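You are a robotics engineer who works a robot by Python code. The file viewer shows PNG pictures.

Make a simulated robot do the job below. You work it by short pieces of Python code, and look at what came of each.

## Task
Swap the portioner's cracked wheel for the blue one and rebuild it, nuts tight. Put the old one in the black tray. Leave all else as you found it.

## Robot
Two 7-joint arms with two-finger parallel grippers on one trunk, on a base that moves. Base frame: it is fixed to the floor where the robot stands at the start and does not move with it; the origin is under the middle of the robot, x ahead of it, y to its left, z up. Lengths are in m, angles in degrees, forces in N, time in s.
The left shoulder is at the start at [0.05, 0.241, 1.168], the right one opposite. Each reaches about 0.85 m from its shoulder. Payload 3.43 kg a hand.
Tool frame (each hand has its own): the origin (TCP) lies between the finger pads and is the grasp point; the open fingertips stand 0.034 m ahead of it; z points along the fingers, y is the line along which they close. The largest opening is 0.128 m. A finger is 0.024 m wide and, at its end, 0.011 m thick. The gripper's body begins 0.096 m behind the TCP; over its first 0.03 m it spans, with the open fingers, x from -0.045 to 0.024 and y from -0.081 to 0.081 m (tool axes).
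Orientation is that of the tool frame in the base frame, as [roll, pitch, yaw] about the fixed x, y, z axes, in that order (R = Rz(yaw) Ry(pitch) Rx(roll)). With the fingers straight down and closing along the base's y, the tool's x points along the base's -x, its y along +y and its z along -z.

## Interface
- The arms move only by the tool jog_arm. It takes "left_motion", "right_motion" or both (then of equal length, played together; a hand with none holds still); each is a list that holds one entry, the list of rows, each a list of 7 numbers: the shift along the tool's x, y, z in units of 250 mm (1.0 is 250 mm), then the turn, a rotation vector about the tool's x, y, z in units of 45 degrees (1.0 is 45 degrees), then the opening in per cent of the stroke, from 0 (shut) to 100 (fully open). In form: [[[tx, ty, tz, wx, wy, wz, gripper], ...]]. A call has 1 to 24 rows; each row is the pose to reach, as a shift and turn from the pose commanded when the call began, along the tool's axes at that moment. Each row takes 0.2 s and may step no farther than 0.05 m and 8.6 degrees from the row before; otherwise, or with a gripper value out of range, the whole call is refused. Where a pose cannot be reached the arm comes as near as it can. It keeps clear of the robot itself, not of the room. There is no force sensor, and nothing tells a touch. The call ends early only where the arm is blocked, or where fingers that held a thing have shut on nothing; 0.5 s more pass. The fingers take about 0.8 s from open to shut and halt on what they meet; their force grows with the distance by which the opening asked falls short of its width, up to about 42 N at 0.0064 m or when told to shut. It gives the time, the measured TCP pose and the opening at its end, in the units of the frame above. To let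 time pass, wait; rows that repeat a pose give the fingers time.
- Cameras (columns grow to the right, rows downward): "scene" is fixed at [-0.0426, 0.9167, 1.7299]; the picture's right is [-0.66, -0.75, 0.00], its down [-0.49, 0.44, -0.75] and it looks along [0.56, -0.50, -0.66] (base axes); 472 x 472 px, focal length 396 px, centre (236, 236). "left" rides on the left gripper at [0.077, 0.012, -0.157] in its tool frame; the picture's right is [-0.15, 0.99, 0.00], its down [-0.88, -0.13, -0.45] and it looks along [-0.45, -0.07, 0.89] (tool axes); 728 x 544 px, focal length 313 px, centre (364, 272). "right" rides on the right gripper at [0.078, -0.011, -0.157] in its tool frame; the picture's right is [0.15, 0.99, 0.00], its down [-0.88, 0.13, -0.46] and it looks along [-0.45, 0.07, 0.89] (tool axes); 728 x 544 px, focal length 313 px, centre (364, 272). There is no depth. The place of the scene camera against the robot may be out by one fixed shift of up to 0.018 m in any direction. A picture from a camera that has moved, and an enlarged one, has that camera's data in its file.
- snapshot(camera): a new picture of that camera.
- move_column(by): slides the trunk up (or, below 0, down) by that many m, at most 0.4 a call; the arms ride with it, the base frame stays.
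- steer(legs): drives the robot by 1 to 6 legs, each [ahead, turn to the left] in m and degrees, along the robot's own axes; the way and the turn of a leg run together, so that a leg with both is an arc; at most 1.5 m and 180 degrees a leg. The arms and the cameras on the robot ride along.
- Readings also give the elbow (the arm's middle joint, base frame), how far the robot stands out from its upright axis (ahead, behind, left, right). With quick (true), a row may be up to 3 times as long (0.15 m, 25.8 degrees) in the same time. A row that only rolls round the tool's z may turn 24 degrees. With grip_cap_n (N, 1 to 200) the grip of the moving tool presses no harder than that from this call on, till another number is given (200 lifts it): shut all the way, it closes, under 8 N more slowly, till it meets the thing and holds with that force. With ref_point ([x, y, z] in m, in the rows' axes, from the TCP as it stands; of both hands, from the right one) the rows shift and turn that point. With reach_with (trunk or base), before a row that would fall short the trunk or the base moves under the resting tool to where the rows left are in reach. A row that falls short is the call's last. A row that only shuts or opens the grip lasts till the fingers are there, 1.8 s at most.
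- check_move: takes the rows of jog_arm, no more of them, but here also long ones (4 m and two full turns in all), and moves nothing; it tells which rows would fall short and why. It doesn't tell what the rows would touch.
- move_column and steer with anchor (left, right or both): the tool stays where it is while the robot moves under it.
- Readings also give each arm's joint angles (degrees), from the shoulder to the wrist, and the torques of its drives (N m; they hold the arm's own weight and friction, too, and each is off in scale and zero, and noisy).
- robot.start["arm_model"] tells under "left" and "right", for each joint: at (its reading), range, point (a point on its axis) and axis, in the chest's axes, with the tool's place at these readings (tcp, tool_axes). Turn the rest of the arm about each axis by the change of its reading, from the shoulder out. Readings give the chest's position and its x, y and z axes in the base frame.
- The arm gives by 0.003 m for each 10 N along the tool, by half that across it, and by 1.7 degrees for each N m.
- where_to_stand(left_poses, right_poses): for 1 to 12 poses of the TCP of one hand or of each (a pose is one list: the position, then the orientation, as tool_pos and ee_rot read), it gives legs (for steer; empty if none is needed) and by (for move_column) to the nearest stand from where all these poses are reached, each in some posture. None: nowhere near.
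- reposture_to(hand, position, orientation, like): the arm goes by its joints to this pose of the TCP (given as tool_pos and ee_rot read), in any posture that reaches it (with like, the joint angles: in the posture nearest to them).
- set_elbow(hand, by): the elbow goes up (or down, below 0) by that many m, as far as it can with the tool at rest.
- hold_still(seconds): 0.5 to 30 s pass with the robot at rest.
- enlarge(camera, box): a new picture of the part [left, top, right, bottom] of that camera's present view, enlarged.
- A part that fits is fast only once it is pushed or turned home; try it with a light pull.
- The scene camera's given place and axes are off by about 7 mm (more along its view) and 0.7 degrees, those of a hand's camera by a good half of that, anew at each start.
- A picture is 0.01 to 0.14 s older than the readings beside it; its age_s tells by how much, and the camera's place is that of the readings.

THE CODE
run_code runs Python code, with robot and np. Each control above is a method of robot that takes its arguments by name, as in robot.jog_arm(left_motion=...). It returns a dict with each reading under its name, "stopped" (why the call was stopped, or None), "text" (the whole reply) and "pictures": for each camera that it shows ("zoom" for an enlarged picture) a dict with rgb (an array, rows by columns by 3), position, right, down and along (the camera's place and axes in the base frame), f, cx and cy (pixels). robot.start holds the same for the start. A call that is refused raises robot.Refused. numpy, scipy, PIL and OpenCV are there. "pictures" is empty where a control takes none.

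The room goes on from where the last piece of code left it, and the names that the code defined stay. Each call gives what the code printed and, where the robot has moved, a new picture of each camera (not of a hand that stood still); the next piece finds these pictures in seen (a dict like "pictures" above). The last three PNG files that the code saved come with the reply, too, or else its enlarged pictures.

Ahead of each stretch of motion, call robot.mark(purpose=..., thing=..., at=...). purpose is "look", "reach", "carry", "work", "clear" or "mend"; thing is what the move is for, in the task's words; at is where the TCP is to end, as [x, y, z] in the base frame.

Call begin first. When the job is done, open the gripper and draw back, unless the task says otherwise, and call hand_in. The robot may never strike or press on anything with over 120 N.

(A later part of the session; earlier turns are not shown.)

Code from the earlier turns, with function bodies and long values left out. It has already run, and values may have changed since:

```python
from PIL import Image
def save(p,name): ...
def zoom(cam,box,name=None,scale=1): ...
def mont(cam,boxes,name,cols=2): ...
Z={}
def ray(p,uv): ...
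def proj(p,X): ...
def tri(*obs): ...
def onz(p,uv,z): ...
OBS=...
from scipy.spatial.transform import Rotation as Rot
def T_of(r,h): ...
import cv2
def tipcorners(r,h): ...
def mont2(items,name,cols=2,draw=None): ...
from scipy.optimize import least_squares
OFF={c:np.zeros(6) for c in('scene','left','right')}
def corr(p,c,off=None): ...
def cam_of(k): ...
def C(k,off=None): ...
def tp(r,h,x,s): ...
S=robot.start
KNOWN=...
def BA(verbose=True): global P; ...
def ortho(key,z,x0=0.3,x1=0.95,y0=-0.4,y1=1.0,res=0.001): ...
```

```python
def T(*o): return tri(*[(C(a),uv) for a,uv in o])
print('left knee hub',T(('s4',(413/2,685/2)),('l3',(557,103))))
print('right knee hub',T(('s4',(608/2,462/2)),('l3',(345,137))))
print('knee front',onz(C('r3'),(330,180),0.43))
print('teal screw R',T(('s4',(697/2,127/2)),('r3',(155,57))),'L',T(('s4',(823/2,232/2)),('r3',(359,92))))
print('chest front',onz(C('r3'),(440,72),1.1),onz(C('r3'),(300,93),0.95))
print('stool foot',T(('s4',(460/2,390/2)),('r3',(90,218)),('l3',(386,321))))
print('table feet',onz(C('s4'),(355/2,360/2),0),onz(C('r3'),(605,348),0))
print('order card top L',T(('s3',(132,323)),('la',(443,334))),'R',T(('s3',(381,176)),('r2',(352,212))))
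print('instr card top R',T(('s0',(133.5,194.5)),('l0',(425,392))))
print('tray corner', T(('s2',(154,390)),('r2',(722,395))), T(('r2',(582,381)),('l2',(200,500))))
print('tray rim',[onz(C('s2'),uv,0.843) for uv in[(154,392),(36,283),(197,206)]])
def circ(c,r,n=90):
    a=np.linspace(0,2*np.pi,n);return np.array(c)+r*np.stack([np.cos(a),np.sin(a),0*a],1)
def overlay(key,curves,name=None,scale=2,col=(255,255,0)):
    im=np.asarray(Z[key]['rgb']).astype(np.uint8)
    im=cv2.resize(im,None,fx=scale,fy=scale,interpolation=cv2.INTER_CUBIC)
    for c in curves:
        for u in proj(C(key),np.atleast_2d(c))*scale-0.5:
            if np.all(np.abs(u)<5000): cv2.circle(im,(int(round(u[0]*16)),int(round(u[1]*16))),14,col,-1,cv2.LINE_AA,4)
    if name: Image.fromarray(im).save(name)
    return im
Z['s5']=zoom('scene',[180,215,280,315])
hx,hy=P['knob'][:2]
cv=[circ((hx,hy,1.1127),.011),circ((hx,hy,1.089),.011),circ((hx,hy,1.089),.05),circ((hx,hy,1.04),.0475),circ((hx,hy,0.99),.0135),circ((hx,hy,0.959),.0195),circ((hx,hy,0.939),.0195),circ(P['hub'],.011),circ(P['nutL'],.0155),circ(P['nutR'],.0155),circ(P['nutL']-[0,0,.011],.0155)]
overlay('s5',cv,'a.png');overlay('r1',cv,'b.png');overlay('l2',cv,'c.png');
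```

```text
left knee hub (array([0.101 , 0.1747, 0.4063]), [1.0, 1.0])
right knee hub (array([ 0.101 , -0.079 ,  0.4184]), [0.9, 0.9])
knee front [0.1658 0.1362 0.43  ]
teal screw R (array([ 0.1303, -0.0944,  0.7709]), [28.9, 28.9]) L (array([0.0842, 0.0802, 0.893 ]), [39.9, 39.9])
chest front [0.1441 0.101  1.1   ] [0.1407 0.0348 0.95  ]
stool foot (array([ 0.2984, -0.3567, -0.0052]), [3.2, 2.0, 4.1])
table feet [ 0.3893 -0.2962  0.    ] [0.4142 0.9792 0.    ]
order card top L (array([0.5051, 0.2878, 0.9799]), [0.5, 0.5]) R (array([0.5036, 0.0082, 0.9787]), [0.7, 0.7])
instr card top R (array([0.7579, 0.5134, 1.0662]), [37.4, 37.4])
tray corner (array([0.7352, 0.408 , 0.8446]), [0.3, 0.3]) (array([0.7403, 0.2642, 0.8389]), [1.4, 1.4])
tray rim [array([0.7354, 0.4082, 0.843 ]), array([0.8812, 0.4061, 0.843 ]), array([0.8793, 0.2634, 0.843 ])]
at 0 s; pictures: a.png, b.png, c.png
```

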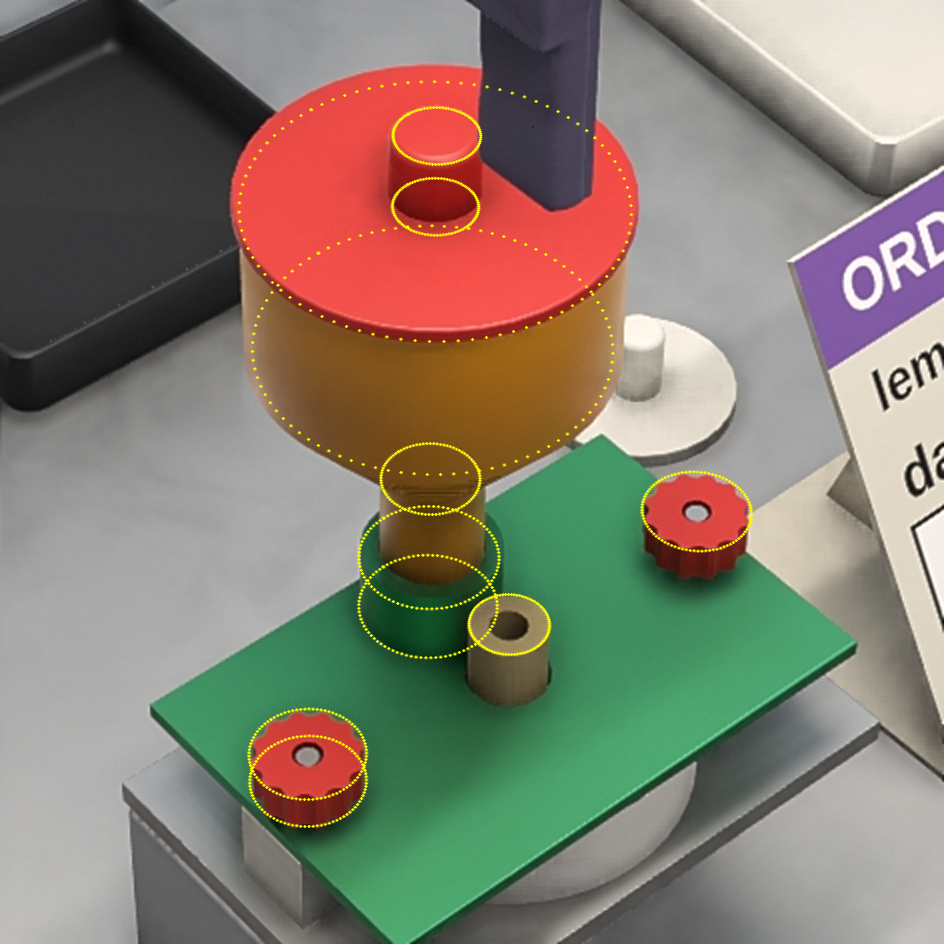

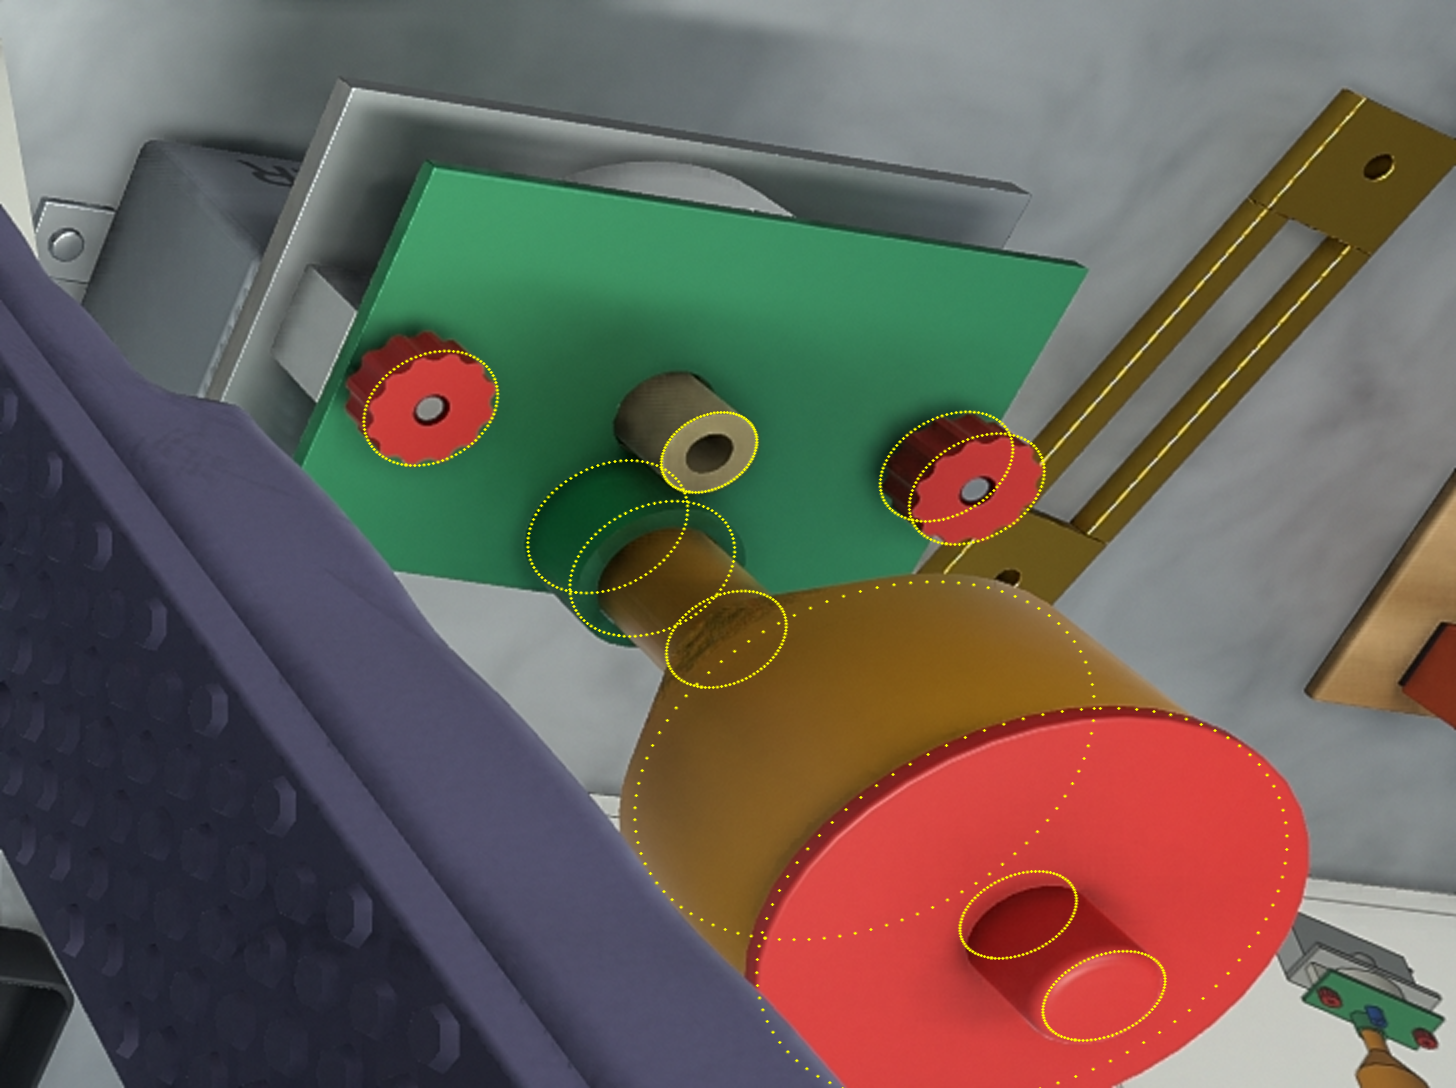

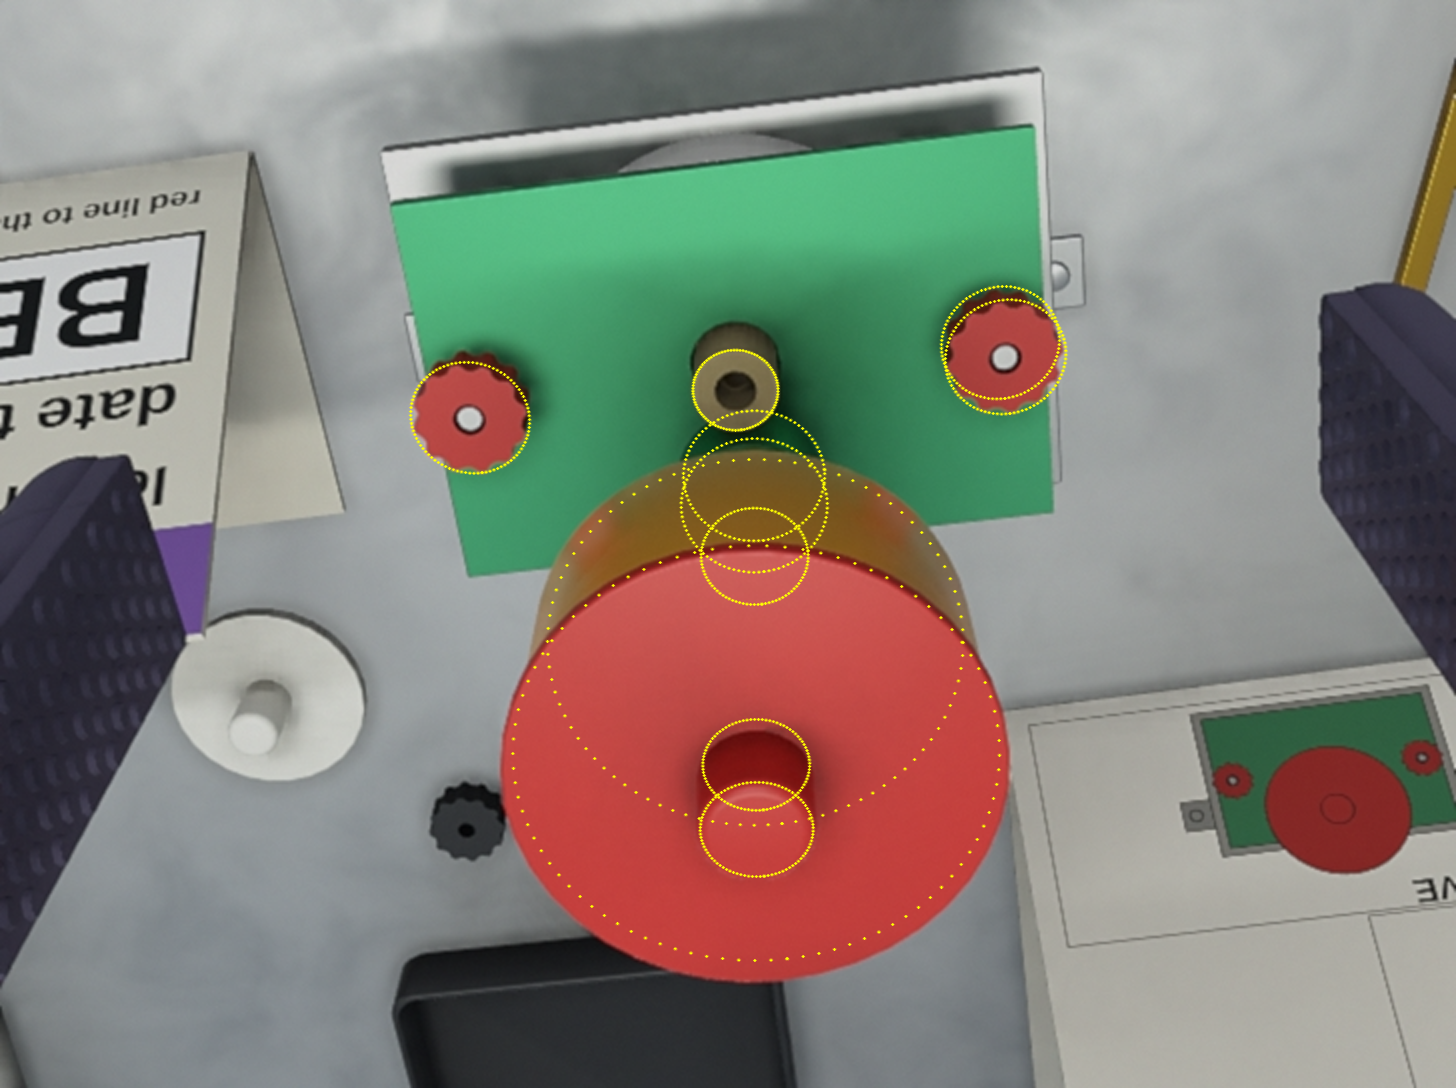

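```python
AM=robot.start['arm_model']
def rod(a,t):
    K=np.array([[0,-a[2],a[1]],[a[2],0,-a[0]],[-a[1],a[0],0]]);return np.eye(3)+np.sin(t)*K+(1-np.cos(t))*K@K
def Rz(d): return rod([0,0,1],np.radians(d))
MOD={h:dict(at=np.radians(m['at']),rng=np.radians(m['range']),pt=np.array(m['point']),ax=np.array([np.array(a)/np.linalg.norm(a) for a in m['axis']]),tcp=np.array(m['tcp']),R=Rot.from_matrix(np.array(m['tool_axes']).T).as_matrix()) for h,m in AM.items()}
def fk(h,q,ch=(0,0,1.1677,0)):
    m=MOD[h];R=Rz(ch[3]);t=np.array(ch[:3],float);pts=[];axs=[]
    for i in range(7):
        pts.append(R@m['pt'][i]+t);axs.append(R@m['ax'][i])
        Ri=rod(m['ax'][i],q[i]-m['at'][i]);t=t+R@(m['pt'][i]-Ri@m['pt'][i]);R=R@Ri
    return R@m['tcp']+t,R@m['R'],np.array(pts),np.array(axs)
def ik(h,p,R,q0,ch,it=60,marg=3):
    m=MOD[h];q=np.array(q0,float);lo=m['rng'][:,0]+np.radians(marg);hi=m['rng'][:,1]-np.radians(marg)
    for _ in range(it):
        pp,RR,pts,axs=fk(h,q,ch)
        e=np.r_[p-pp,0.3*Rot.from_matrix(R@RR.T).as_rotvec()]
        if np.linalg.norm(e)<1e-4: break
        J=np.vstack([np.cross(axs,pp-pts).T,0.3*axs.T])
        dq=J.T@np.linalg.solve(J@J.T+1e-4*np.eye(6),e)
        bad=((q<=lo)&(dq<0))|((q>=hi)&(dq>0))
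        if bad.any():
            J[:,bad]=0;dq=J.T@np.linalg.solve(J@J.T+1e-4*np.eye(6),e)
        dq*=min(1,0.3/max(np.abs(dq).max(),1e-9));q=np.clip(q+dq,lo,hi)
    return q,np.linalg.norm(e)
RD=np.diag([-1.,1,-1])
def ori(az,tilt=0,roll=0):
    # fingers lean by tilt from straight down toward azimuth az; roll 0: camera on the near/lower side
    return Rz(az)@rod([0,1,0],-np.radians(tilt))@RD@Rz(roll)
rng=np.random.default_rng(0)
def sols(h,p,R,ch,n=12):
    out=[]
    for i in range(n):
        q0=MOD[h]['at'] if i==0 else rng.uniform(MOD[h]['rng'][:,0],MOD[h]['rng'][:,1])
        q,e=ik(h,np.array(p,float),R,q0,ch)
        if e<1e-3: out.append((i,np.round(np.degrees(q)),np.round(fk(h,q,ch)[2][3],2)))
    return out
m=MOD['left'];print(np.linalg.norm(m['pt'][3]-m['pt'][1]),np.linalg.norm(m['pt'][5]-m['pt'][3]))
print(ori(0,90,180))
for ch in[(0,0,1.1677,0),(0.12,0,1.1677,0),(0.12,0,1.1677,-15)]:
    print(ch)
    for nm,h,p,R in[('nutL','left',(0.465,0.505,0.977),ori(0)),('tray','left',(0.80,0.336,0.89),ori(8,15)),('blue','left',(0.713,-0.205,0.885),ori(-38,20)),('blueR','right',(0.713,-0.205,0.885),ori(0)),('hop','right',(0.497,0.436,1.065),ori(65,80,180)),('hubR','right',(0.4635,0.435,0.975),ori(65,30,180)),('hopL','left',(0.497,0.436,1.065),ori(-30,80,180))]:
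        s=sols(h,p,R,ch);print(' ',nm,len(s),s[:2])
```

```text
0.3106996298678194 0.30066424795775104
[[ 0.  0.  1.]
 [ 0. -1.  0.]
 [ 1.  0. -0.]]
(0, 0, 1.1677, 0)
  nutL 8 [(0, array([-39., 123.,  20.,  80., 120., -73.,   2.]), array([0.17, 0.5 , 1.29])), (2, array([ 108.,   -5.,  106.,   80., -111.,  -80.,  -70.]), array([0.35, 0.23, 1.26]))]
  tray 0 []
  blue 0 []
  blueR 0 []
  hop 0 []
  hubR 0 []
  hopL 10 [(0, array([-25.,  61.,  38., 105., 121., -41., 127.]), array([0.01, 0.52, 1.03])), (2, array([  44.,  104.,  -65.,  105., -155.,  -28.,   63.]), array([0.02, 0.55, 1.21]))]
(0.12, 0, 1.1677, 0)
  nutL 9 [(0, array([ 19., 103., -21., 106., 101., -86.,  11.]), array([0.17, 0.55, 1.23])), (1, array([ 154.,   96., -141.,  106.,  -92.,  103., -167.]), array([0.18, 0.55, 1.14]))]
  tray 7 [(1, array([ 103.,   23., -143.,   45.,  -50.,   54., -162.]), array([0.46, 0.35, 1.22])), (5, array([ 100.,   -8.,  131.,   46., -121.,  -56.,  -22.]), array([0.48, 0.21, 1.21]))]
  blue 0 []
  blueR 6 [(0, array([  96.,   24., -111.,   61.,  -76.,   76., -146.]), array([ 0.46, -0.35,  1.19])), (1, array([  64.,   17.,  -43.,   61.,   47., -107.,   26.]), array([ 0.45, -0.32,  1.05]))]
  hop 0 []
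  hubR 0 []
  hopL 9 [(0, array([  99.,  127., -106.,  120.,  160.,  -36.,   95.]), array([0.  , 0.5 , 1.13])), (2, array([ -17.,  141.,  -62.,  120., -102.,  -81.,   19.]), array([0.25, 0.45, 1.38]))]
(0.12, 0, 1.1677, -15)
  nutL 9 [(0, array([ 56., 126., -66., 113., 106., -79.,   4.]), array([0.17, 0.51, 1.27])), (1, array([ 17., 140., -58., 113., -47.,  52., 168.]), array([0.23, 0.44, 1.39]))]
  tray 7 [(0, array([-61., 133.,  24.,  70., 120., -47.,  29.]), array([0.48, 0.38, 1.26])), (2, array([  51.,   50.,  -30.,   70., -129.,   92., -155.]), array([0.46, 0.4 , 1.05]))]
  blue 3 [(2, array([ 59., -14., -33.,  52.,  18., -89.,  13.]), array([0.46, 0.07, 1.03])), (6, array([  75.,   -2.,  -72.,   52., -123.,   77., -151.]), array([0.51, 0.11, 1.09]))]
  blueR 5 [(0, array([  87.,  -12., -106.,   14.,  -75.,   84., -169.]), array([ 0.42, -0.24,  1.15])), (2, array([  84.,  -12.,  -79.,   14., -103.,   87., -169.]), array([ 0.42, -0.24,  1.14]))]
  hop 0 []
  hubR 0 []
  hopL 5 [(1, array([-15.,  21.,  91., 119., 105., -97., 138.]), array([0.19, 0.36, 0.9 ])), (5, array([ 166.,   43.,   88.,  119., -104.,  -99.,   14.]), array([0.34, 0.43, 1.38]))]
at 0 s; pictures: none, as the robot has not moved
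```

```python
from scipy.spatial.transform import Slerp
def margin(h,q,n=6):
    r=MOD[h]['rng'];return np.degrees(np.minimum(q-r[:,0],r[:,1]-q))[:n].min()
def follow(h,q,ch,p1,R1,n=15,freeroll=False):
    p0,R0,_,_=fk(h,q,ch);sl=Slerp([0,1],Rot.from_matrix([R0,R1]));em=0
    for s in np.linspace(0,1,n)[1:]:
        q,e=ik(h,p0+(np.array(p1)-p0)*s,sl(s).as_matrix(),q,ch);em=max(em,e)
    return q,em
for ch in[(0.09,0.18,1.1677,45),(0.09,0.22,1.1677,35),(0.09,0.22,1.1677,45),(0.09,0.26,1.1677,30),(0.09,0.16,1.1677,60)]:
    print(ch);q=MOD['right']['at']
    for nm,p in[('nutL',(0.465,0.505,0.977)),('park',(0.62,0.45,0.855)),('nutR',(0.462,0.365,0.977)),('wt',(0.73,0,0.86)),('tray',(0.80,0.335,0.89)),('blue',(0.713,-0.205,0.885))]:
        q,e=follow('right',q,ch,p,ori(ch[3]));print('  ',nm,round(e,4),np.round(np.degrees(q)),fk('right',q,ch)[2][3].round(2),round(margin('right',q)))
    q=MOD['left']['at']
    for nm,p,R in[('pre',(0.39,0.475,1.09),ori(-20,75)),('hop',(0.497,0.436,1.065),ori(-20,75)),('hold',(0.38,0.70,1.08),ori(-20,75))]:
        q,e=follow('left',q,ch,p,R);print('  L',nm,round(e,4),np.round(np.degrees(q)),fk('left',q,ch)[2][3].round(2),round(margin('left',q,7)))
def ony(p,uv,y):
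    o,d=ray(p,uv);return o+d*(y-o[1])/d[1]
print('hip motor',ony(C('s4'),(390,333),0.18),'hip block corner',ony(C('s4'),(355,215),0.13))
print('stool foot',onz(C('r3'),(70,55),0),'wheel',onz(C('l3'),(630,50),0.1))
print(proj(C('r0'),[-0.04,0.917,0]),proj(C('l0'),[-0.04,0.917,0]))
```

```text
(0.09, 0.18, 1.1677, 45)
   nutL 0.0 [ 110.   12. -110.   80.  -68.   79. -118.] [0.54 0.22 1.26] 35
   park 0.0 [  96.   25. -117.   69.  -75.   70. -139.] [0.58 0.17 1.19] 30
   nutR 0.0 [ 118.   35. -113.  115.  -72.   75. -108.] [0.58 0.1  1.28] 29
   wt 0.0357 [  23.  100.  -45.  102.  -90.   67. -169.] [ 0.51 -0.17  1.21] 42
   tray 0.01 [  87.   38.  -92.   49.  -90.   84. -169.] [0.6  0.1  1.15] 31
   blue 0.1262 [ -13.  126.  -60.  110.  -89.   12. -169.] [ 0.51 -0.11  1.33] 21
  L pre 0.0001 [-43. 144.  32. 134. 121.  27. -13.] [-0.04  0.64  1.34] 3
  L hop 0.0535 [-63. 144.  57. 123. 154.  14. -49.] [0.   0.67 1.28] 3
  L hold 0.0001 [-49. 137.  20.  94.  50.  44.  54.] [-0.06  0.66  1.31] 10
(0.09, 0.22, 1.1677, 35)
   nutL 0.0 [ 111.    5. -110.   79.  -66.   77. -112.] [0.51 0.21 1.27] 28
   park 0.0 [  96.   15. -118.   65.  -73.   69. -135.] [0.55 0.17 1.19] 29
   nutR 0.0 [ 119.   28. -114.  113.  -69.   73. -104.] [0.55 0.09 1.3 ] 31
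   wt 0.0209 [ 114.   83. -130.   92.  -90.   74. -169.] [ 0.49 -0.17  1.18] 17
   tray 0.0069 [  86.   23.  -91.   34.  -90.   85. -169.] [0.57 0.13 1.15] 30
   blue 0.1239 [  17.  108.  -50.  102.  -94.   54. -169.] [ 0.43 -0.2   1.25] 39
  L pre 0.0293 [-63. 119.  57. 141.   2. -18.  94.] [-0.03  0.75  1.23] 3
  L hop 0.018 [-63. 144.  54. 130. -13. -30. 120.] [0.09 0.72 1.28] 3
  L hold 0.0001 [-56. 101.  47. 112. -10.  25.  97.] [-0.13  0.73  1.2 ] 10
(0.09, 0.22, 1.1677, 45)
   nutL 0.0 [ 112.   19. -110.   91.  -69.   77. -114.] [0.55 0.22 1.27] 37
   park 0.0 [  99.   32. -118.   80.  -78.   68. -137.] [0.59 0.17 1.2 ] 29
   nutR 0.0 [ 119.   42. -114.  122.  -73.   76. -106.] [0.59 0.1  1.28] 22
   wt 0.0533 [  33.  102.  -58.  104.  -93.   65. -169.] [ 0.5  -0.14  1.21] 40
   tray 0.0069 [  87.   46.  -92.   56.  -90.   84. -169.] [0.61 0.1  1.15] 31
   blue 0.1285 [ -57.  131.  -73.   74. -127.  -59. -109.] [0.58 0.02 1.27] 9
  L pre 0.0051 [-48. 144.  41. 138. 143.  28. -34.] [-0.02  0.69  1.33] 3
  L hop 0.0725 [-63. 144.  58. 127. 161.  17. -56.] [0.   0.71 1.28] 3
  L hold 0.0001 [-46. 136.  22. 103.  53.  37.  49.] [-0.07  0.7   1.31] 11
(0.09, 0.26, 1.1677, 30)
   nutL 0.0 [ 112.    5. -110.   84.  -65.   76. -108.] [0.51 0.21 1.28] 28
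   park 0.0 [  97.   14. -118.   68.  -73.   69. -131.] [0.55 0.18 1.2 ] 29
   nutR 0.0 [ 120.   28. -114.  116.  -69.   72. -102.] [0.53 0.09 1.3 ] 28
   wt 0.0229 [ 100.   79. -115.   87.  -90.   75. -169.] [ 0.47 -0.14  1.17] 32
   tray 0.0051 [  86.   19.  -91.   30.  -90.   85. -169.] [0.55 0.15 1.15] 28
   blue 0.1328 [ -23.  117.  -20.   87.  -76.   43. -169.] [ 0.45 -0.13  1.28] 30
  L pre 0.0604 [-63. 121.  58. 141.   4. -21.  95.] [0.02 0.8  1.24] 3
  L hop 0.0205 [-63. 144.  55. 135.  -6. -39. 115.] [0.13 0.76 1.28] 3
  L hold 0.0001 [ 11.  96. -20. 124. -17.  18. 103.] [-0.13  0.77  1.19] 20
(0.09, 0.16, 1.1677, 60)
   nutL 0.0 [ 111.   32. -110.   93.  -73.   80. -123.] [0.58 0.23 1.26] 35
   park 0.0 [  99.   47. -118.   85.  -81.   70. -146.] [0.62 0.17 1.19] 29
   nutR 0.0 [ 118.   55. -113.  125.  -77.   82. -114.] [0.62 0.11 1.25] 19
   wt 0.0798 [   1.  123.  -60.  116.  -88.   27. -169.] [ 0.56 -0.05  1.32] 24
   tray 0.036 [ -63.  119.   41.   76.  -75.   68. -169.] [0.63 0.08 1.23] 3
   blue 0.2306 [ -63.   47.   64.  117. -125.  103. -169.] [ 0.44 -0.19  1.07] 3
  L pre 0.0271 [-63. 144.  58. 120.  78.   8.  23.] [-0.12  0.61  1.28] 3
  L hop 0.252 [-63. 144.  71. 121.  76.   1.  21.] [-0.12  0.61  1.28] 3
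  L hold 0.0494 [-63. 144.  46.  86.  29.  38.  71.] [-0.12  0.61  1.27] 3
hip motor [-0.0591  0.18    0.7071] hip block corner [0.0352 0.13   0.7754]
stool foot [-0.0074 -0.402   0.    ] wheel [-0.0051  0.2138  0.1   ]
[596.0082  78.0294] [480.4745 -17.9373]
at 0 s; pictures: none, as the robot has not moved
```

```python
def show(r):
    print('t',r['t'],'stopped',r['stopped'],'base',r.get('robot x, y, heading'),'chest',r.get('chest position'))
    for h in('left','right'):
        print(h,r[h+'_tool_pos'],r[h+'_ee_rot'],'open',r[h+'_opening'],'q',r[h+'_joint angles'],'tau',r[h+'_joint torques'],'elb',r[h+'_elbow'])
robot.mark(purpose='reach',thing='portioner hopper',at=[0.497,0.436,1.065])
st=robot.steer(legs=[[0,72],[0.2,-24]]);show(st);print(st['text'])
```

```text
t 5.2 stopped None base [0.1066, 0.1709, 46.9] chest [0.1034, 0.1724, 1.167]
left [0.0318, 0.7508, 1.2639] [180.0, 0.1, -133.0] open 0.128 q [-7.0, 134.1, 23.4, 75.4, 131.6, -109.8, 5.3] tau [7.32, 9.61, 4.49, -3.11, 0.03, 0.04, 0.02] elb [-0.1661, 0.554, 1.3826]
right [0.3053, 0.4022, 1.3298] [179.9, 0.0, -133.1] open 0.1278 q [145.5, 4.0, -86.8, 65.1, -38.4, 115.2, -104.9] tau [5.96, 3.76, 3.05, -4.86, -0.05, 0.02, 0.04] elb [0.433, 0.1731, 1.425]
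t: 5.2
left_tool_pos: [0.0318, 0.7508, 1.2639]
left_ee_rot: [180.0, 0.1, -133.0]
left_opening: 0.128
left_joint angles: [-7.0, 134.1, 23.4, 75.4, 131.6, -109.8, 5.3]
left_joint torques: [7.32, 9.61, 4.49, -3.11, 0.03, 0.04, 0.02]
left_elbow: [-0.1661, 0.554, 1.3826]
right_tool_pos: [0.3053, 0.4022, 1.3298]
right_ee_rot: [179.9, 0.0, -133.1]
right_opening: 0.1278
right_joint angles: [145.5, 4.0, -86.8, 65.1, -38.4, 115.2, -104.9]
right_joint torques: [5.96, 3.76, 3.05, -4.86, -0.05, 0.02, 0.04]
right_elbow: [0.433, 0.1731, 1.425]
trunk travel left (down, up): [-0.339, 0.062]
robot x, y, heading: [0.1066, 0.1709, 46.9]
stands out: [0.418, 0.28, 0.529, 0.305]
chest position: [0.1034, 0.1724, 1.167]
chest axes: [[0.6829, 0.7305, 0.0003], [-0.7305, 0.6829, -0.0001], [-0.0003, -0.0001, 1.0]]
at 5 s; pictures: scene, right, left
```

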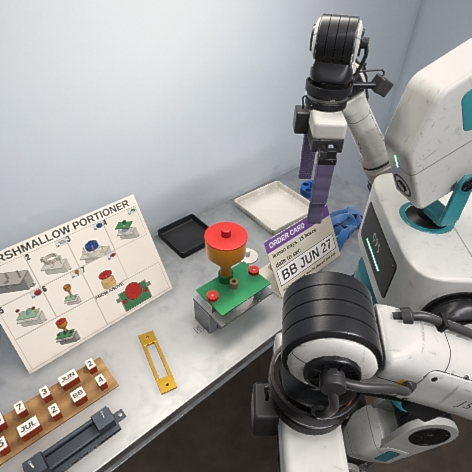

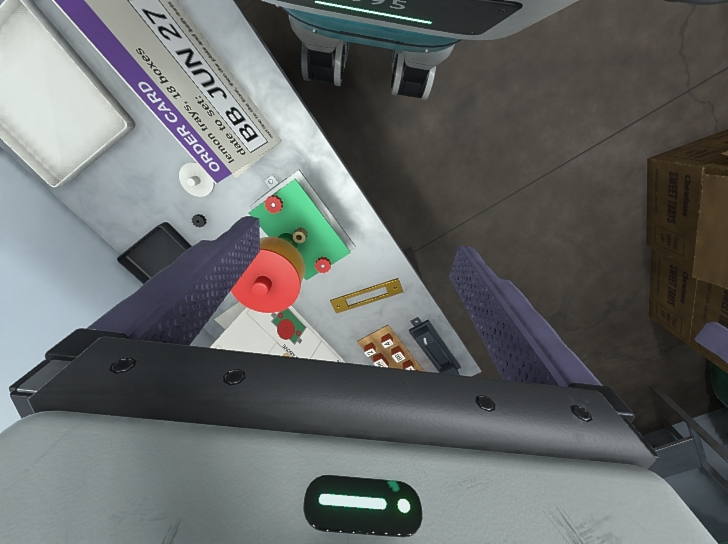

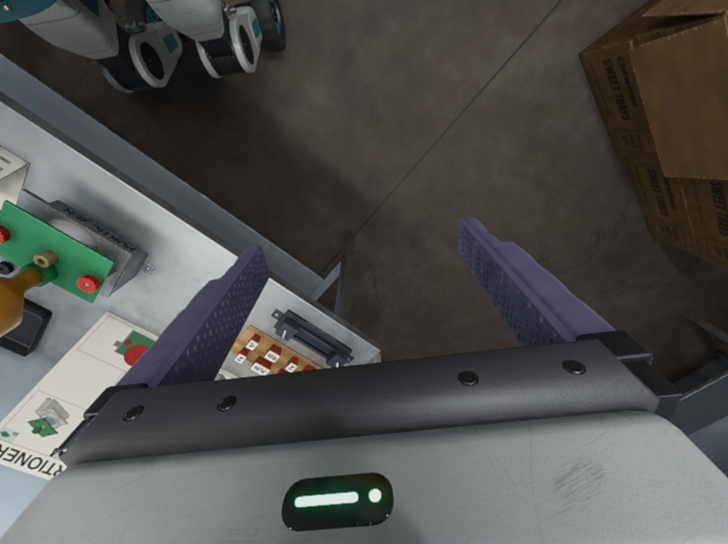

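```python
cnt=[100]
def snap(cam):
    r=robot.snapshot(camera=cam);cnt[0]+=1;k=cam[0]+str(cnt[0]);Z[k]=r['pictures'][cam];return k
def zat(cam,X,w=120,base=None):
    k=base or snap(cam);u=proj(C(k),X);W,H=(472,472) if cam=='scene' else (728,544)
    h=w*H/W
    l=int(np.clip(u[0]-w/2,0,W-w));t=int(np.clip(u[1]-h/2,0,H-h))
    cnt[0]+=1;k=cam[0]+str(cnt[0]);Z[k]=zoom(cam,[l,t,l+w,t+int(round(h))]);return k
pts=np.array([P[k] for k in P])
k1=zat('right',P['hub'],160);k2=zat('left',P['hub'],160);print(k1,k2)
overlay(k1,[pts],'a.png');overlay(k2,[pts],'b.png')
for n in P: print(n,proj(C(k1),P[n]).round(1)*2,proj(C(k2),P[n]).round(1)*2)
```

```text
r102 l104
nutR [495.2 254.8] [-23.8 304.6]
nutL [944.2 808.4] [808.4 757.4]
hub [728.4 546.8] [401.2 543.6]
cFR [687.6  17.2] [74.4 -4.2]
cFL [1193.6  689.4] [1042.8  559.6]
cBL [793.2 937.8] [857.6 924.4]
cBR [266.2 323.8] [-56.8 434.6]
knob [ 376.6 1020.2] [-689.2 1203. ]
screwL [1005.   720.4] [1358.6  617.2]
wknob [-250.    46.4] [-277.2  279.4]
blue [-2853.2 -1833.6] [-3476.2  -772.4]
bnut [-182.8  400.4] [ 52.4 607.8]
at 5 s; pictures: a.png, b.png
```

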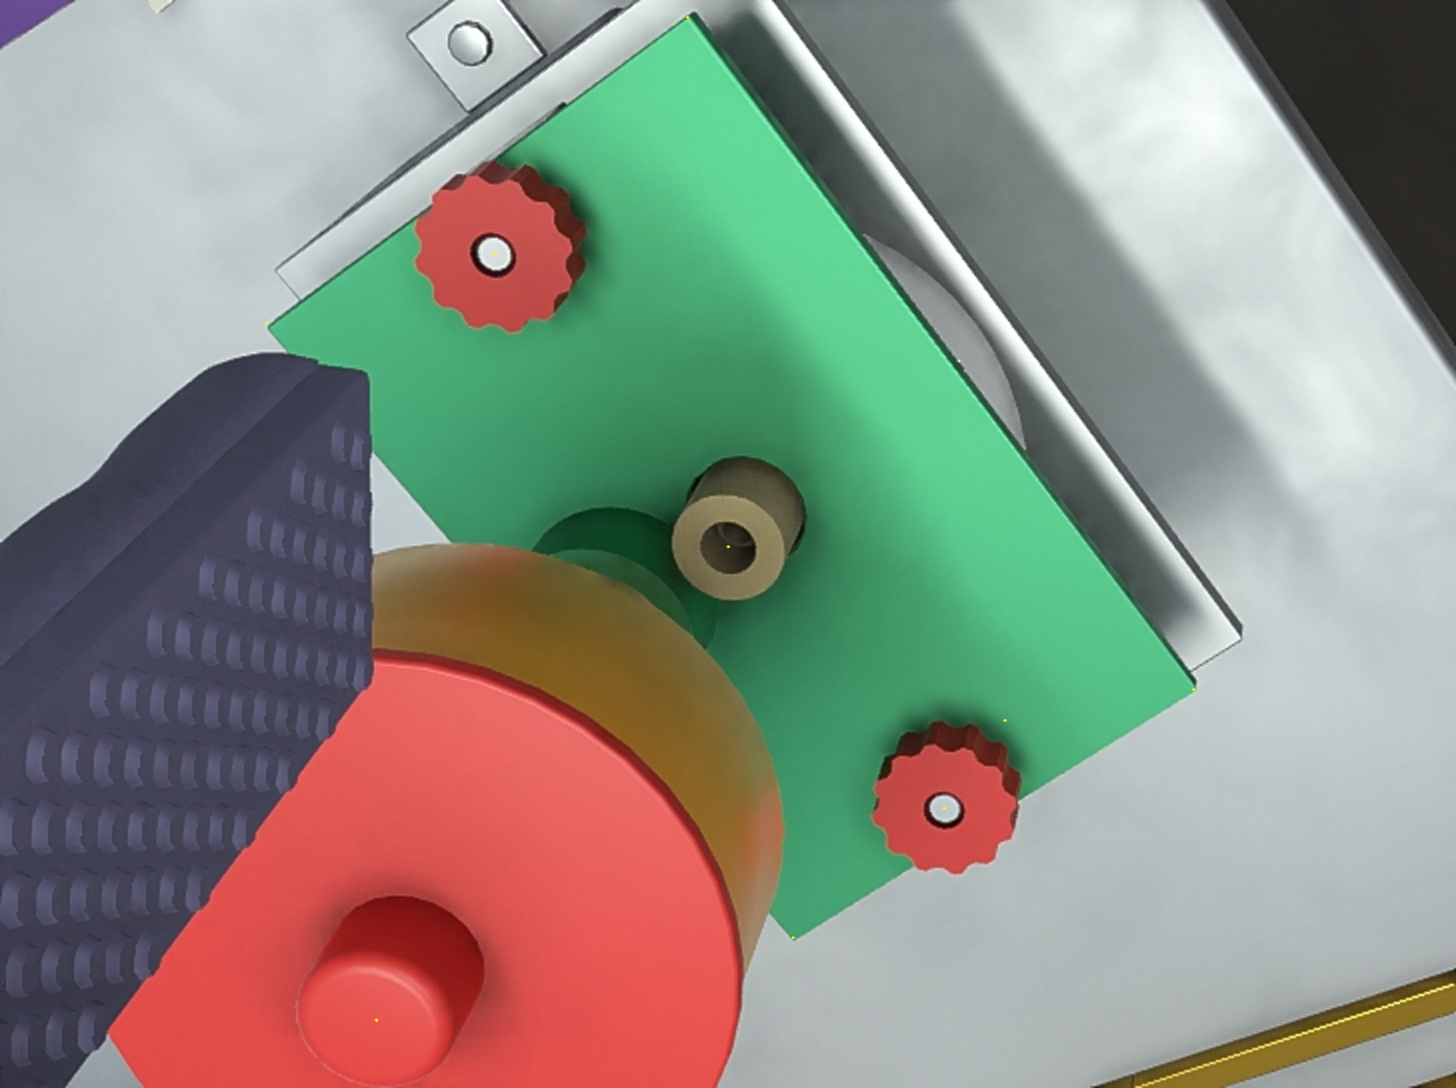

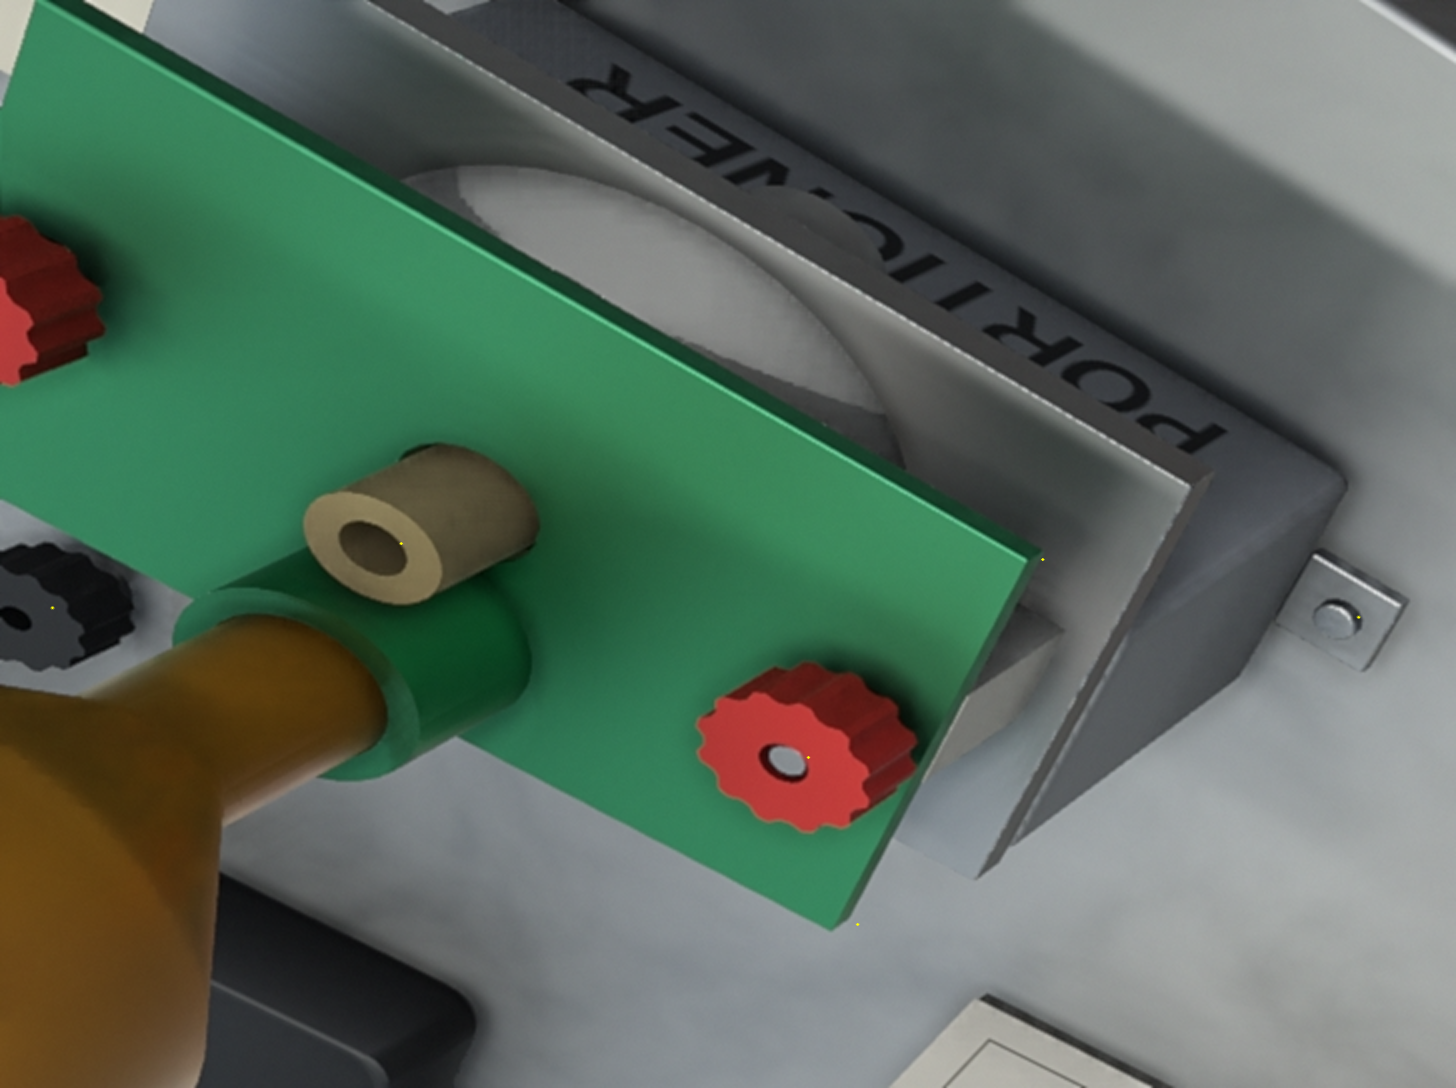

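```python
def add(k,d,s=2):
    for n,uv in d.items(): OBS.setdefault(n,[]).append((k,(uv[0]/s,uv[1]/s)))
add('r102',dict(nutR=(494,254.5),nutL=(944,809),hub=(728,547),cFR=(689,18),cFL=(1195,690),cBL=(794,939),cBR=(266,326),knob=(374,1022)))
add('l104',dict(nutL=(787,761),hub=(373,548),cFL=(1026,561),cBL=(832,931),screwL=(1334,620)))
BA()
def chest(r):
    a=r['chest axes'][0];return (*r['chest position'],np.degrees(np.arctan2(a[1],a[0])))
CMD={h:T_of(st,h) for h in('left','right')}
def rows_from(h,poses,frm=None):
    p0,R0=frm or CMD[h]
    return [[*map(float,R0.T@(np.array(p)-p0)/0.25),*map(float,np.degrees(Rot.from_matrix(R0.T@R).as_rotvec())/45),float(np.clip(g/0.128*100,0,100))] for p,R,g in poses]
def bez(ctrl,R0,R1,g0,g1,n=None,vmax=0.045,wmax=8.0,ease=True,rs=(0,1),gs=(0,1)):
    from scipy.interpolate import BSpline
    ctrl=np.array(ctrl,float);k=min(2,len(ctrl)-1)
    kn=np.r_[[0]*k,np.linspace(0,1,len(ctrl)-k+1),[1]*k];cu=BSpline(kn,ctrl,k)(np.linspace(0,1,400))
    L=np.r_[0,np.cumsum(np.linalg.norm(np.diff(cu,axis=0),axis=1))]+np.linspace(0,1e-9,400)
    sl=Slerp([0,1],Rot.from_matrix([R0,R1]))
    for m in ([n] if n else range(1,80)):
        v=np.minimum(1,np.minimum(np.arange(1,m+1),np.arange(m,0,-1))/2.5) if ease else np.ones(m)
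        s=np.r_[0,np.cumsum(v)/v.sum()].clip(0,1)
        ps=np.stack([np.interp(s*L[-1],L,cu[:,i]) for i in range(3)],1)
        Rs=sl(np.clip((s-rs[0])/(rs[1]-rs[0]),0,1))
        if np.linalg.norm(np.diff(ps,axis=0),axis=1).max()<=vmax and np.degrees((Rs[:-1].inv()*Rs[1:]).magnitude()).max()<=wmax: break
    g=g0+(g1-g0)*np.clip((s-gs[0])/(gs[1]-gs[0]),0,1)
    return [(ps[i],Rs[i].as_matrix(),g[i]) for i in range(1,len(s))]
HOP=np.array([P['knob'][0],P['knob'][1],1.063])
for az,tl in[(-10,78),(0,78),(-20,78)]:
    RH=ori(az,tl);pre=HOP-0.125*RH[:,2]
    ps=bez([CMD['left'][0],(0.27,0.68,1.15),pre],CMD['left'][1],RH,.128,.128)
    print(az,len(ps),pre,robot.check_move(left_motion=[rows_from('left',ps+[(HOP,RH,.128),(HOP+[0,0,.05],RH,.128),(np.array([0.38,0.72,1.1]),RH,.128)])])['text'])
    for s in sols('left',HOP,RH,chest(st),16): print('   ',s)
```

```text
scene [7.5048 3.3704 9.6452] [ 0.1275  0.9784 -1.0391]
left [ 0.9888 -4.3347 -1.4952] [-0.4296  0.7924 -0.4841]
right [ 5.3367 -1.5586  0.1161] [ 0.051  -0.027   0.0408]
known [4.  2.9 0.1 5.1 2.9 2.9 0.8 2.3 0.6 2.  4.7 2.6]
nutR [0.4635 0.3671 0.9578] sd [1.3 0.5 1.5] res [0.6 0.3 0.7 0.4]
nutL [0.4657 0.5073 0.9578] sd [1.4 0.8 1.6] res [0.2 0.6 0.4 0.2 0.1]
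hub [0.4646 0.4371 0.9595] sd [1.4 0.7 1.6] res [0.3 0.2 0.5 0.5 0.7]
cFR [0.4102 0.355  0.9391] sd [1.2 0.5 1.5] res [0.6 0.8 1.  1. ]
cFL [0.4122 0.5208 0.9405] sd [1.3 0.8 1.6] res [0.8 0.4 1.6 0.9 0.3]
cBL [0.5196 0.5193 0.94  ] sd [1.7 0.9 1.7] res [0.5 0.8 0.3 0.4]
cBR [0.5182 0.3531 0.9377] sd [1.8 0.7 2.1] res [0.3 0.2 0.2]
knob [0.4971 0.4368 1.1139] sd [1.1 0.5 1. ] res [0.6 1.9 1.6 1. ]
screwL [0.4903 0.5391 0.8246] sd [1.9 1.2 2.3] res [0.9 1.4 1.5]
wknob [0.6115 0.2444 0.8465] sd [2.1 0.8 2. ] res [1.4 1.  1.2]
blue [ 0.7176 -0.2049  0.8688] sd [4.  2.6 3.8] res [0.4 0.4]
bnut [0.6699 0.3081 0.8335] sd [2.7 1.  2.6] res [0.2 0.2]
-10 14 [0.3767 0.458  1.089 ] left hand would fall short: row 15, 16, 17 (row 15: joint 1, 2 at its end (1 is at the shoulder); short by 0.052 m and 0.0 degrees; another posture of the arm reaches the last pose; with reach_with the robot looks for a place from which the rows are in reach)
    (2, array([ 68.,  31., -79., 122.,  18., -38.,  57.]), array([0.03, 0.66, 1.07]))
    (4, array([  14.,  -20.,  -21.,  122., -153.,   75.,  152.]), array([0.1 , 0.36, 0.89]))
    (6, array([ 126.,   11., -138.,  122.,  -27.,  -45.,  151.]), array([0.1 , 0.59, 1.33]))
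    (11, array([ 83.,  32., -94., 122.,   8., -35.,  78.]), array([0.04, 0.67, 1.13]))
    (12, array([ 14., -20., -21., 122.,  27., -75., -28.]), array([0.1 , 0.36, 0.89]))
    (13, array([ 14., -20., -21., 122.,  27., -75., -29.]), array([0.1 , 0.36, 0.89]))
    (15, array([ 120.,   17., -132.,  122.,  156.,   41.,  -39.]), array([0.09, 0.62, 1.31]))
0 14 [0.3748 0.4368 1.089 ] left hand would fall short: row 11, 12, 13, 14, 15, 16, 17 (row 11: joint 4 at its end (1 is at the shoulder); short by 0.041 m and 7.0 degrees; another posture of the arm reaches the last pose; with reach_with the robot looks for a place from which the rows are in reach)
    (2, array([  89.,   26., -100.,  125.,    2.,  -53.,   91.]), array([0.07, 0.66, 1.16]))
    (6, array([ 121.,   10., -130.,  125.,   -8.,  -55.,  135.]), array([0.12, 0.6 , 1.32]))
    (8, array([ 71.,  26., -84., 125.,   6., -54.,  71.]), array([0.06, 0.65, 1.08]))
    (10, array([ 68.,  26., -81., 125.,   7., -54.,  67.]), array([0.06, 0.65, 1.06]))
    (13, array([ 11., -19., -30., 125.,  12., -69., -17.]), array([0.09, 0.35, 0.88]))
-20 14 [0.3822 0.4786 1.089 ] left hand would fall short: row 15, 16 (row 15: joint 1, 2 at its end (1 is at the shoulder); short by 0.034 m and 0.0 degrees; another posture of the arm reaches the last pose; with reach_with the robot looks for a place from which the rows are in reach)
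    (3, array([ 19., -20., -15., 117.,  40., -82., -36.]), array([0.12, 0.38, 0.9 ]))
    (4, array([ 23.,  -7., -23., 117.,  46., -72., -25.]), array([0.09, 0.44, 0.89]))
    (6, array([ 103.,   30., -115.,  117.,  -26.,  -19.,  123.]), array([0.05, 0.67, 1.22]))
    (9, array([ 71.,  34., -80., 117.,  39., -23.,  38.]), array([0.02, 0.67, 1.08]))
    (10, array([  53.,   28.,  -60.,  117., -129.,   35., -167.]), array([0.02, 0.63, 1.01]))
    (11, array([  82.,   34.,  -92.,  117., -158.,   18., -119.]), array([0.03, 0.68, 1.13]))
at 5 s; pictures: scene
```

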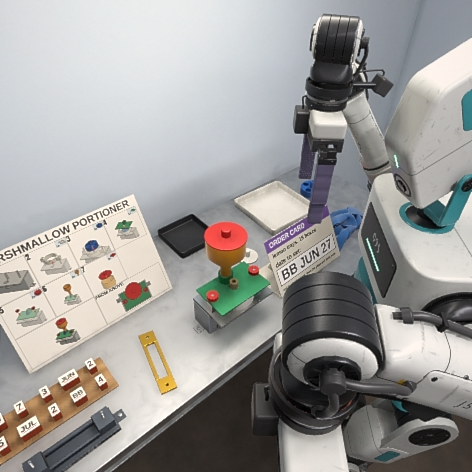

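```python
RH=ori(-15,78);pre=HOP-0.125*RH[:,2]+[0,0,0.01]
ch=chest(st);q0=np.radians(st['left_joint angles'])
for like in([55,45,-70,135,20,-30,50],[40,45,-55,135,30,-30,30],[70,45,-80,135,20,-30,50]):
    q1,e=ik('left',pre,RH,np.radians(like),ch);print(np.degrees(q1).round(),e)
    for s in np.linspace(0,1,11):
        p,R,pt,_=fk('left',q0+(q1-q0)*s,ch);print('  ',p.round(3),R[:,2].round(2),'wrist',pt[5].round(2),'elb',pt[3].round(2))
    q=q1
    for p,R in[(HOP,RH),(HOP+[0,0,.05],RH),((0.40,0.74,1.08),ori(-25,78))]:
        q,e=follow('left',q,ch,p,R);print('   ->',np.degrees(q).round(),round(e,4),fk('left',q,ch)[2][3].round(2))
```

```text
[ 71.  58. -75. 139.  40. -26.  44.] 1.3620113222881156e-05
   [0.031 0.751 1.263] [ 0.  0. -1.] wrist [0.03 0.75 1.5 ] elb [-0.17  0.55  1.38]
   [-0.014  0.793  1.218] [ 0.02  0.1  -0.99] wrist [-0.02  0.77  1.45] elb [-0.21  0.55  1.36]
   [-0.041  0.824  1.164] [ 0.05  0.19 -0.98] wrist [-0.05  0.78  1.4 ] elb [-0.24  0.56  1.32]
   [-0.042  0.846  1.108] [ 0.09  0.27 -0.96] wrist [-0.06  0.78  1.33] elb [-0.26  0.56  1.28]
   [-0.012  0.858  1.056] [ 0.17  0.34 -0.93] wrist [-0.05  0.78  1.28] elb [-0.27  0.57  1.24]
   [0.047 0.855 1.018] [ 0.29  0.39 -0.87] wrist [-0.02  0.76  1.22] elb [-0.26  0.59  1.2 ]
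   [0.129 0.831 1.   ] [ 0.45  0.41 -0.79] wrist [0.02 0.73 1.19] elb [-0.25  0.6   1.16]
   [0.22  0.782 1.004] [ 0.64  0.37 -0.67] wrist [0.07 0.7  1.16] elb [-0.22  0.62  1.13]
   [0.303 0.702 1.028] [ 0.82  0.24 -0.52] wrist [0.11 0.65 1.15] elb [-0.19  0.64  1.12]
   [0.361 0.595 1.064] [ 0.93  0.03 -0.35] wrist [0.14 0.59 1.15] elb [-0.15  0.66  1.11]
   [0.379 0.468 1.099] [ 0.94 -0.25 -0.21] wrist [0.16 0.53 1.15] elb [-0.11  0.67  1.11]
   -> [ 67.  32. -76. 120.  29. -31.  45.] 0.0 [0.03 0.66 1.06]
   -> [ 75.  32. -75. 121.  37. -35.  45.] 0.0 [0.04 0.67 1.1 ]
   -> [ 115.   41. -144.   71.   35.   57.   66.] 0.0001 [-0.03  0.67  1.25]
[ 55.  54. -57. 139.  50. -33.  29.] 5.022999406569068e-06
   [0.031 0.751 1.263] [ 0.  0. -1.] wrist [0.03 0.75 1.5 ] elb [-0.17  0.55  1.38]
   [-0.006  0.787  1.214] [ 0.03  0.07 -1.  ] wrist [-0.01  0.77  1.45] elb [-0.2   0.56  1.35]
   [-0.025  0.814  1.158] [ 0.06  0.14 -0.99] wrist [-0.04  0.78  1.39] elb [-0.23  0.56  1.32]
   [-0.021  0.831  1.1  ] [ 0.12  0.19 -0.97] wrist [-0.05  0.79  1.33] elb [-0.25  0.57  1.27]
   [0.008 0.836 1.048] [ 0.2   0.24 -0.95] wrist [-0.04  0.78  1.27] elb [-0.26  0.58  1.23]
   [0.063 0.828 1.007] [ 0.31  0.28 -0.91] wrist [-0.01  0.76  1.22] elb [-0.26  0.59  1.19]
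   [0.137 0.802 0.985] [ 0.46  0.29 -0.84] wrist [0.03 0.73 1.18] elb [-0.24  0.61  1.15]
   [0.22  0.754 0.986] [ 0.64  0.25 -0.73] wrist [0.07 0.69 1.16] elb [-0.22  0.62  1.12]
   [0.298 0.681 1.008] [ 0.8   0.15 -0.58] wrist [0.11 0.65 1.15] elb [-0.19  0.64  1.09]
   [0.356 0.583 1.049] [ 0.92 -0.02 -0.4 ] wrist [0.14 0.59 1.14] elb [-0.15  0.65  1.07]
   [0.379 0.468 1.099] [ 0.94 -0.25 -0.21] wrist [0.16 0.53 1.15] elb [-0.1   0.66  1.06]
   -> [ 55.  28. -63. 120.  36. -37.  28.] 0.0 [0.03 0.63 1.01]
   -> [ 62.  27. -61. 121.  42. -43.  30.] 0.0 [0.04 0.65 1.04]
   -> [ 61.  45. -47.  71. 132. -62. -68.] 0.0001 [-0.05  0.67  1.07]
[ 78.  59. -81. 139.  35. -24.  50.] 1.0388375162177987e-05
   [0.031 0.751 1.263] [ 0.  0. -1.] wrist [0.03 0.75 1.5 ] elb [-0.17  0.55  1.38]
   [-0.018  0.795  1.219] [ 0.02  0.11 -0.99] wrist [-0.02  0.77  1.45] elb [-0.21  0.55  1.36]
   [-0.048  0.828  1.165] [ 0.04  0.21 -0.98] wrist [-0.06  0.78  1.4 ] elb [-0.24  0.55  1.32]
   [-0.05   0.852  1.109] [ 0.07  0.29 -0.95] wrist [-0.07  0.78  1.33] elb [-0.26  0.56  1.28]
   [-0.02   0.865  1.058] [ 0.15  0.37 -0.92] wrist [-0.06  0.78  1.27] elb [-0.27  0.57  1.24]
   [0.041 0.864 1.021] [ 0.28  0.43 -0.86] wrist [-0.02  0.76  1.22] elb [-0.26  0.58  1.2 ]
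   [0.126 0.842 1.005] [ 0.45  0.45 -0.77] wrist [0.02 0.73 1.19] elb [-0.25  0.6   1.16]
   [0.221 0.792 1.011] [ 0.64  0.41 -0.65] wrist [0.07 0.7  1.16] elb [-0.22  0.62  1.14]
   [0.306 0.709 1.037] [ 0.83  0.28 -0.49] wrist [0.11 0.64 1.15] elb [-0.19  0.64  1.13]
   [0.364 0.598 1.07 ] [ 0.94  0.05 -0.33] wrist [0.14 0.59 1.15] elb [-0.15  0.66  1.12]
   [0.379 0.468 1.099] [ 0.94 -0.25 -0.21] wrist [0.16 0.53 1.15] elb [-0.11  0.67  1.13]
   -> [ 71.  33. -81. 120.  25. -29.  52.] 0.0 [0.03 0.67 1.08]
   -> [ 80.  33. -80. 121.  33. -32.  52.] 0.0 [0.03 0.67 1.12]
   -> [ 115.   41. -144.   71.   35.   57.   66.] 0.0001 [-0.03  0.67  1.25]
at 5 s; pictures: none, as the robot has not moved
```

```python
b=T(('r101',(647,160)),('l103',(581,52)));print('box corner',b)
assert b[0][2]<1.0 or b[0][0]<-0.45
robot.mark(purpose='reach',thing='portioner hopper',at=HOP.tolist())
def eul(R): return Rot.from_matrix(R).as_euler('xyz',degrees=True).tolist()
st=robot.reposture_to(hand='left',position=pre.tolist(),orientation=eul(RH),like=[62,56,-65,139,46,-30,36]);show(st)
CMD['left']=(pre,RH)
hx,hy=P['knob'][:2]
cv=[circ((hx,hy,1.0935),.0515),circ((hx,hy,1.04),.05),circ((hx,hy,0.99),.014),circ((hx,hy,0.963),.0195),circ((hx,hy,0.939),.0195),circ(P['hub'],.011),circ(P['nutL'],.015),circ(P['nutR'],.015)]
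k=snap('left');overlay(k,cv,'a.png');
```

```text
box corner (array([-0.694 ,  1.2213,  0.0036]), [7.0, 7.0])
t 8.9 stopped None base [0.1068, 0.1711, 46.9] chest [0.1039, 0.1727, 1.1671]
left [0.379, 0.4686, 1.0991] [179.4, 77.9, 164.4] open 0.128 q [72.7, 58.3, -76.0, 139.7, 39.3, -25.8, 44.9] tau [9.99, 2.03, 5.75, 0.97, -0.22, 0.85, -0.04] elb [-0.1038, 0.6718, 1.1193]
right [0.3058, 0.4025, 1.3296] [179.9, 0.0, -133.1] open 0.1278 q [145.5, 4.0, -86.9, 65.1, -38.4, 115.2, -104.9] tau [6.14, 4.1, 3.0, -5.03, 0.02, 0.06, 0.02] elb [0.4375, 0.1715, 1.4204]
at 9 s; pictures: scene, left, a.png
```

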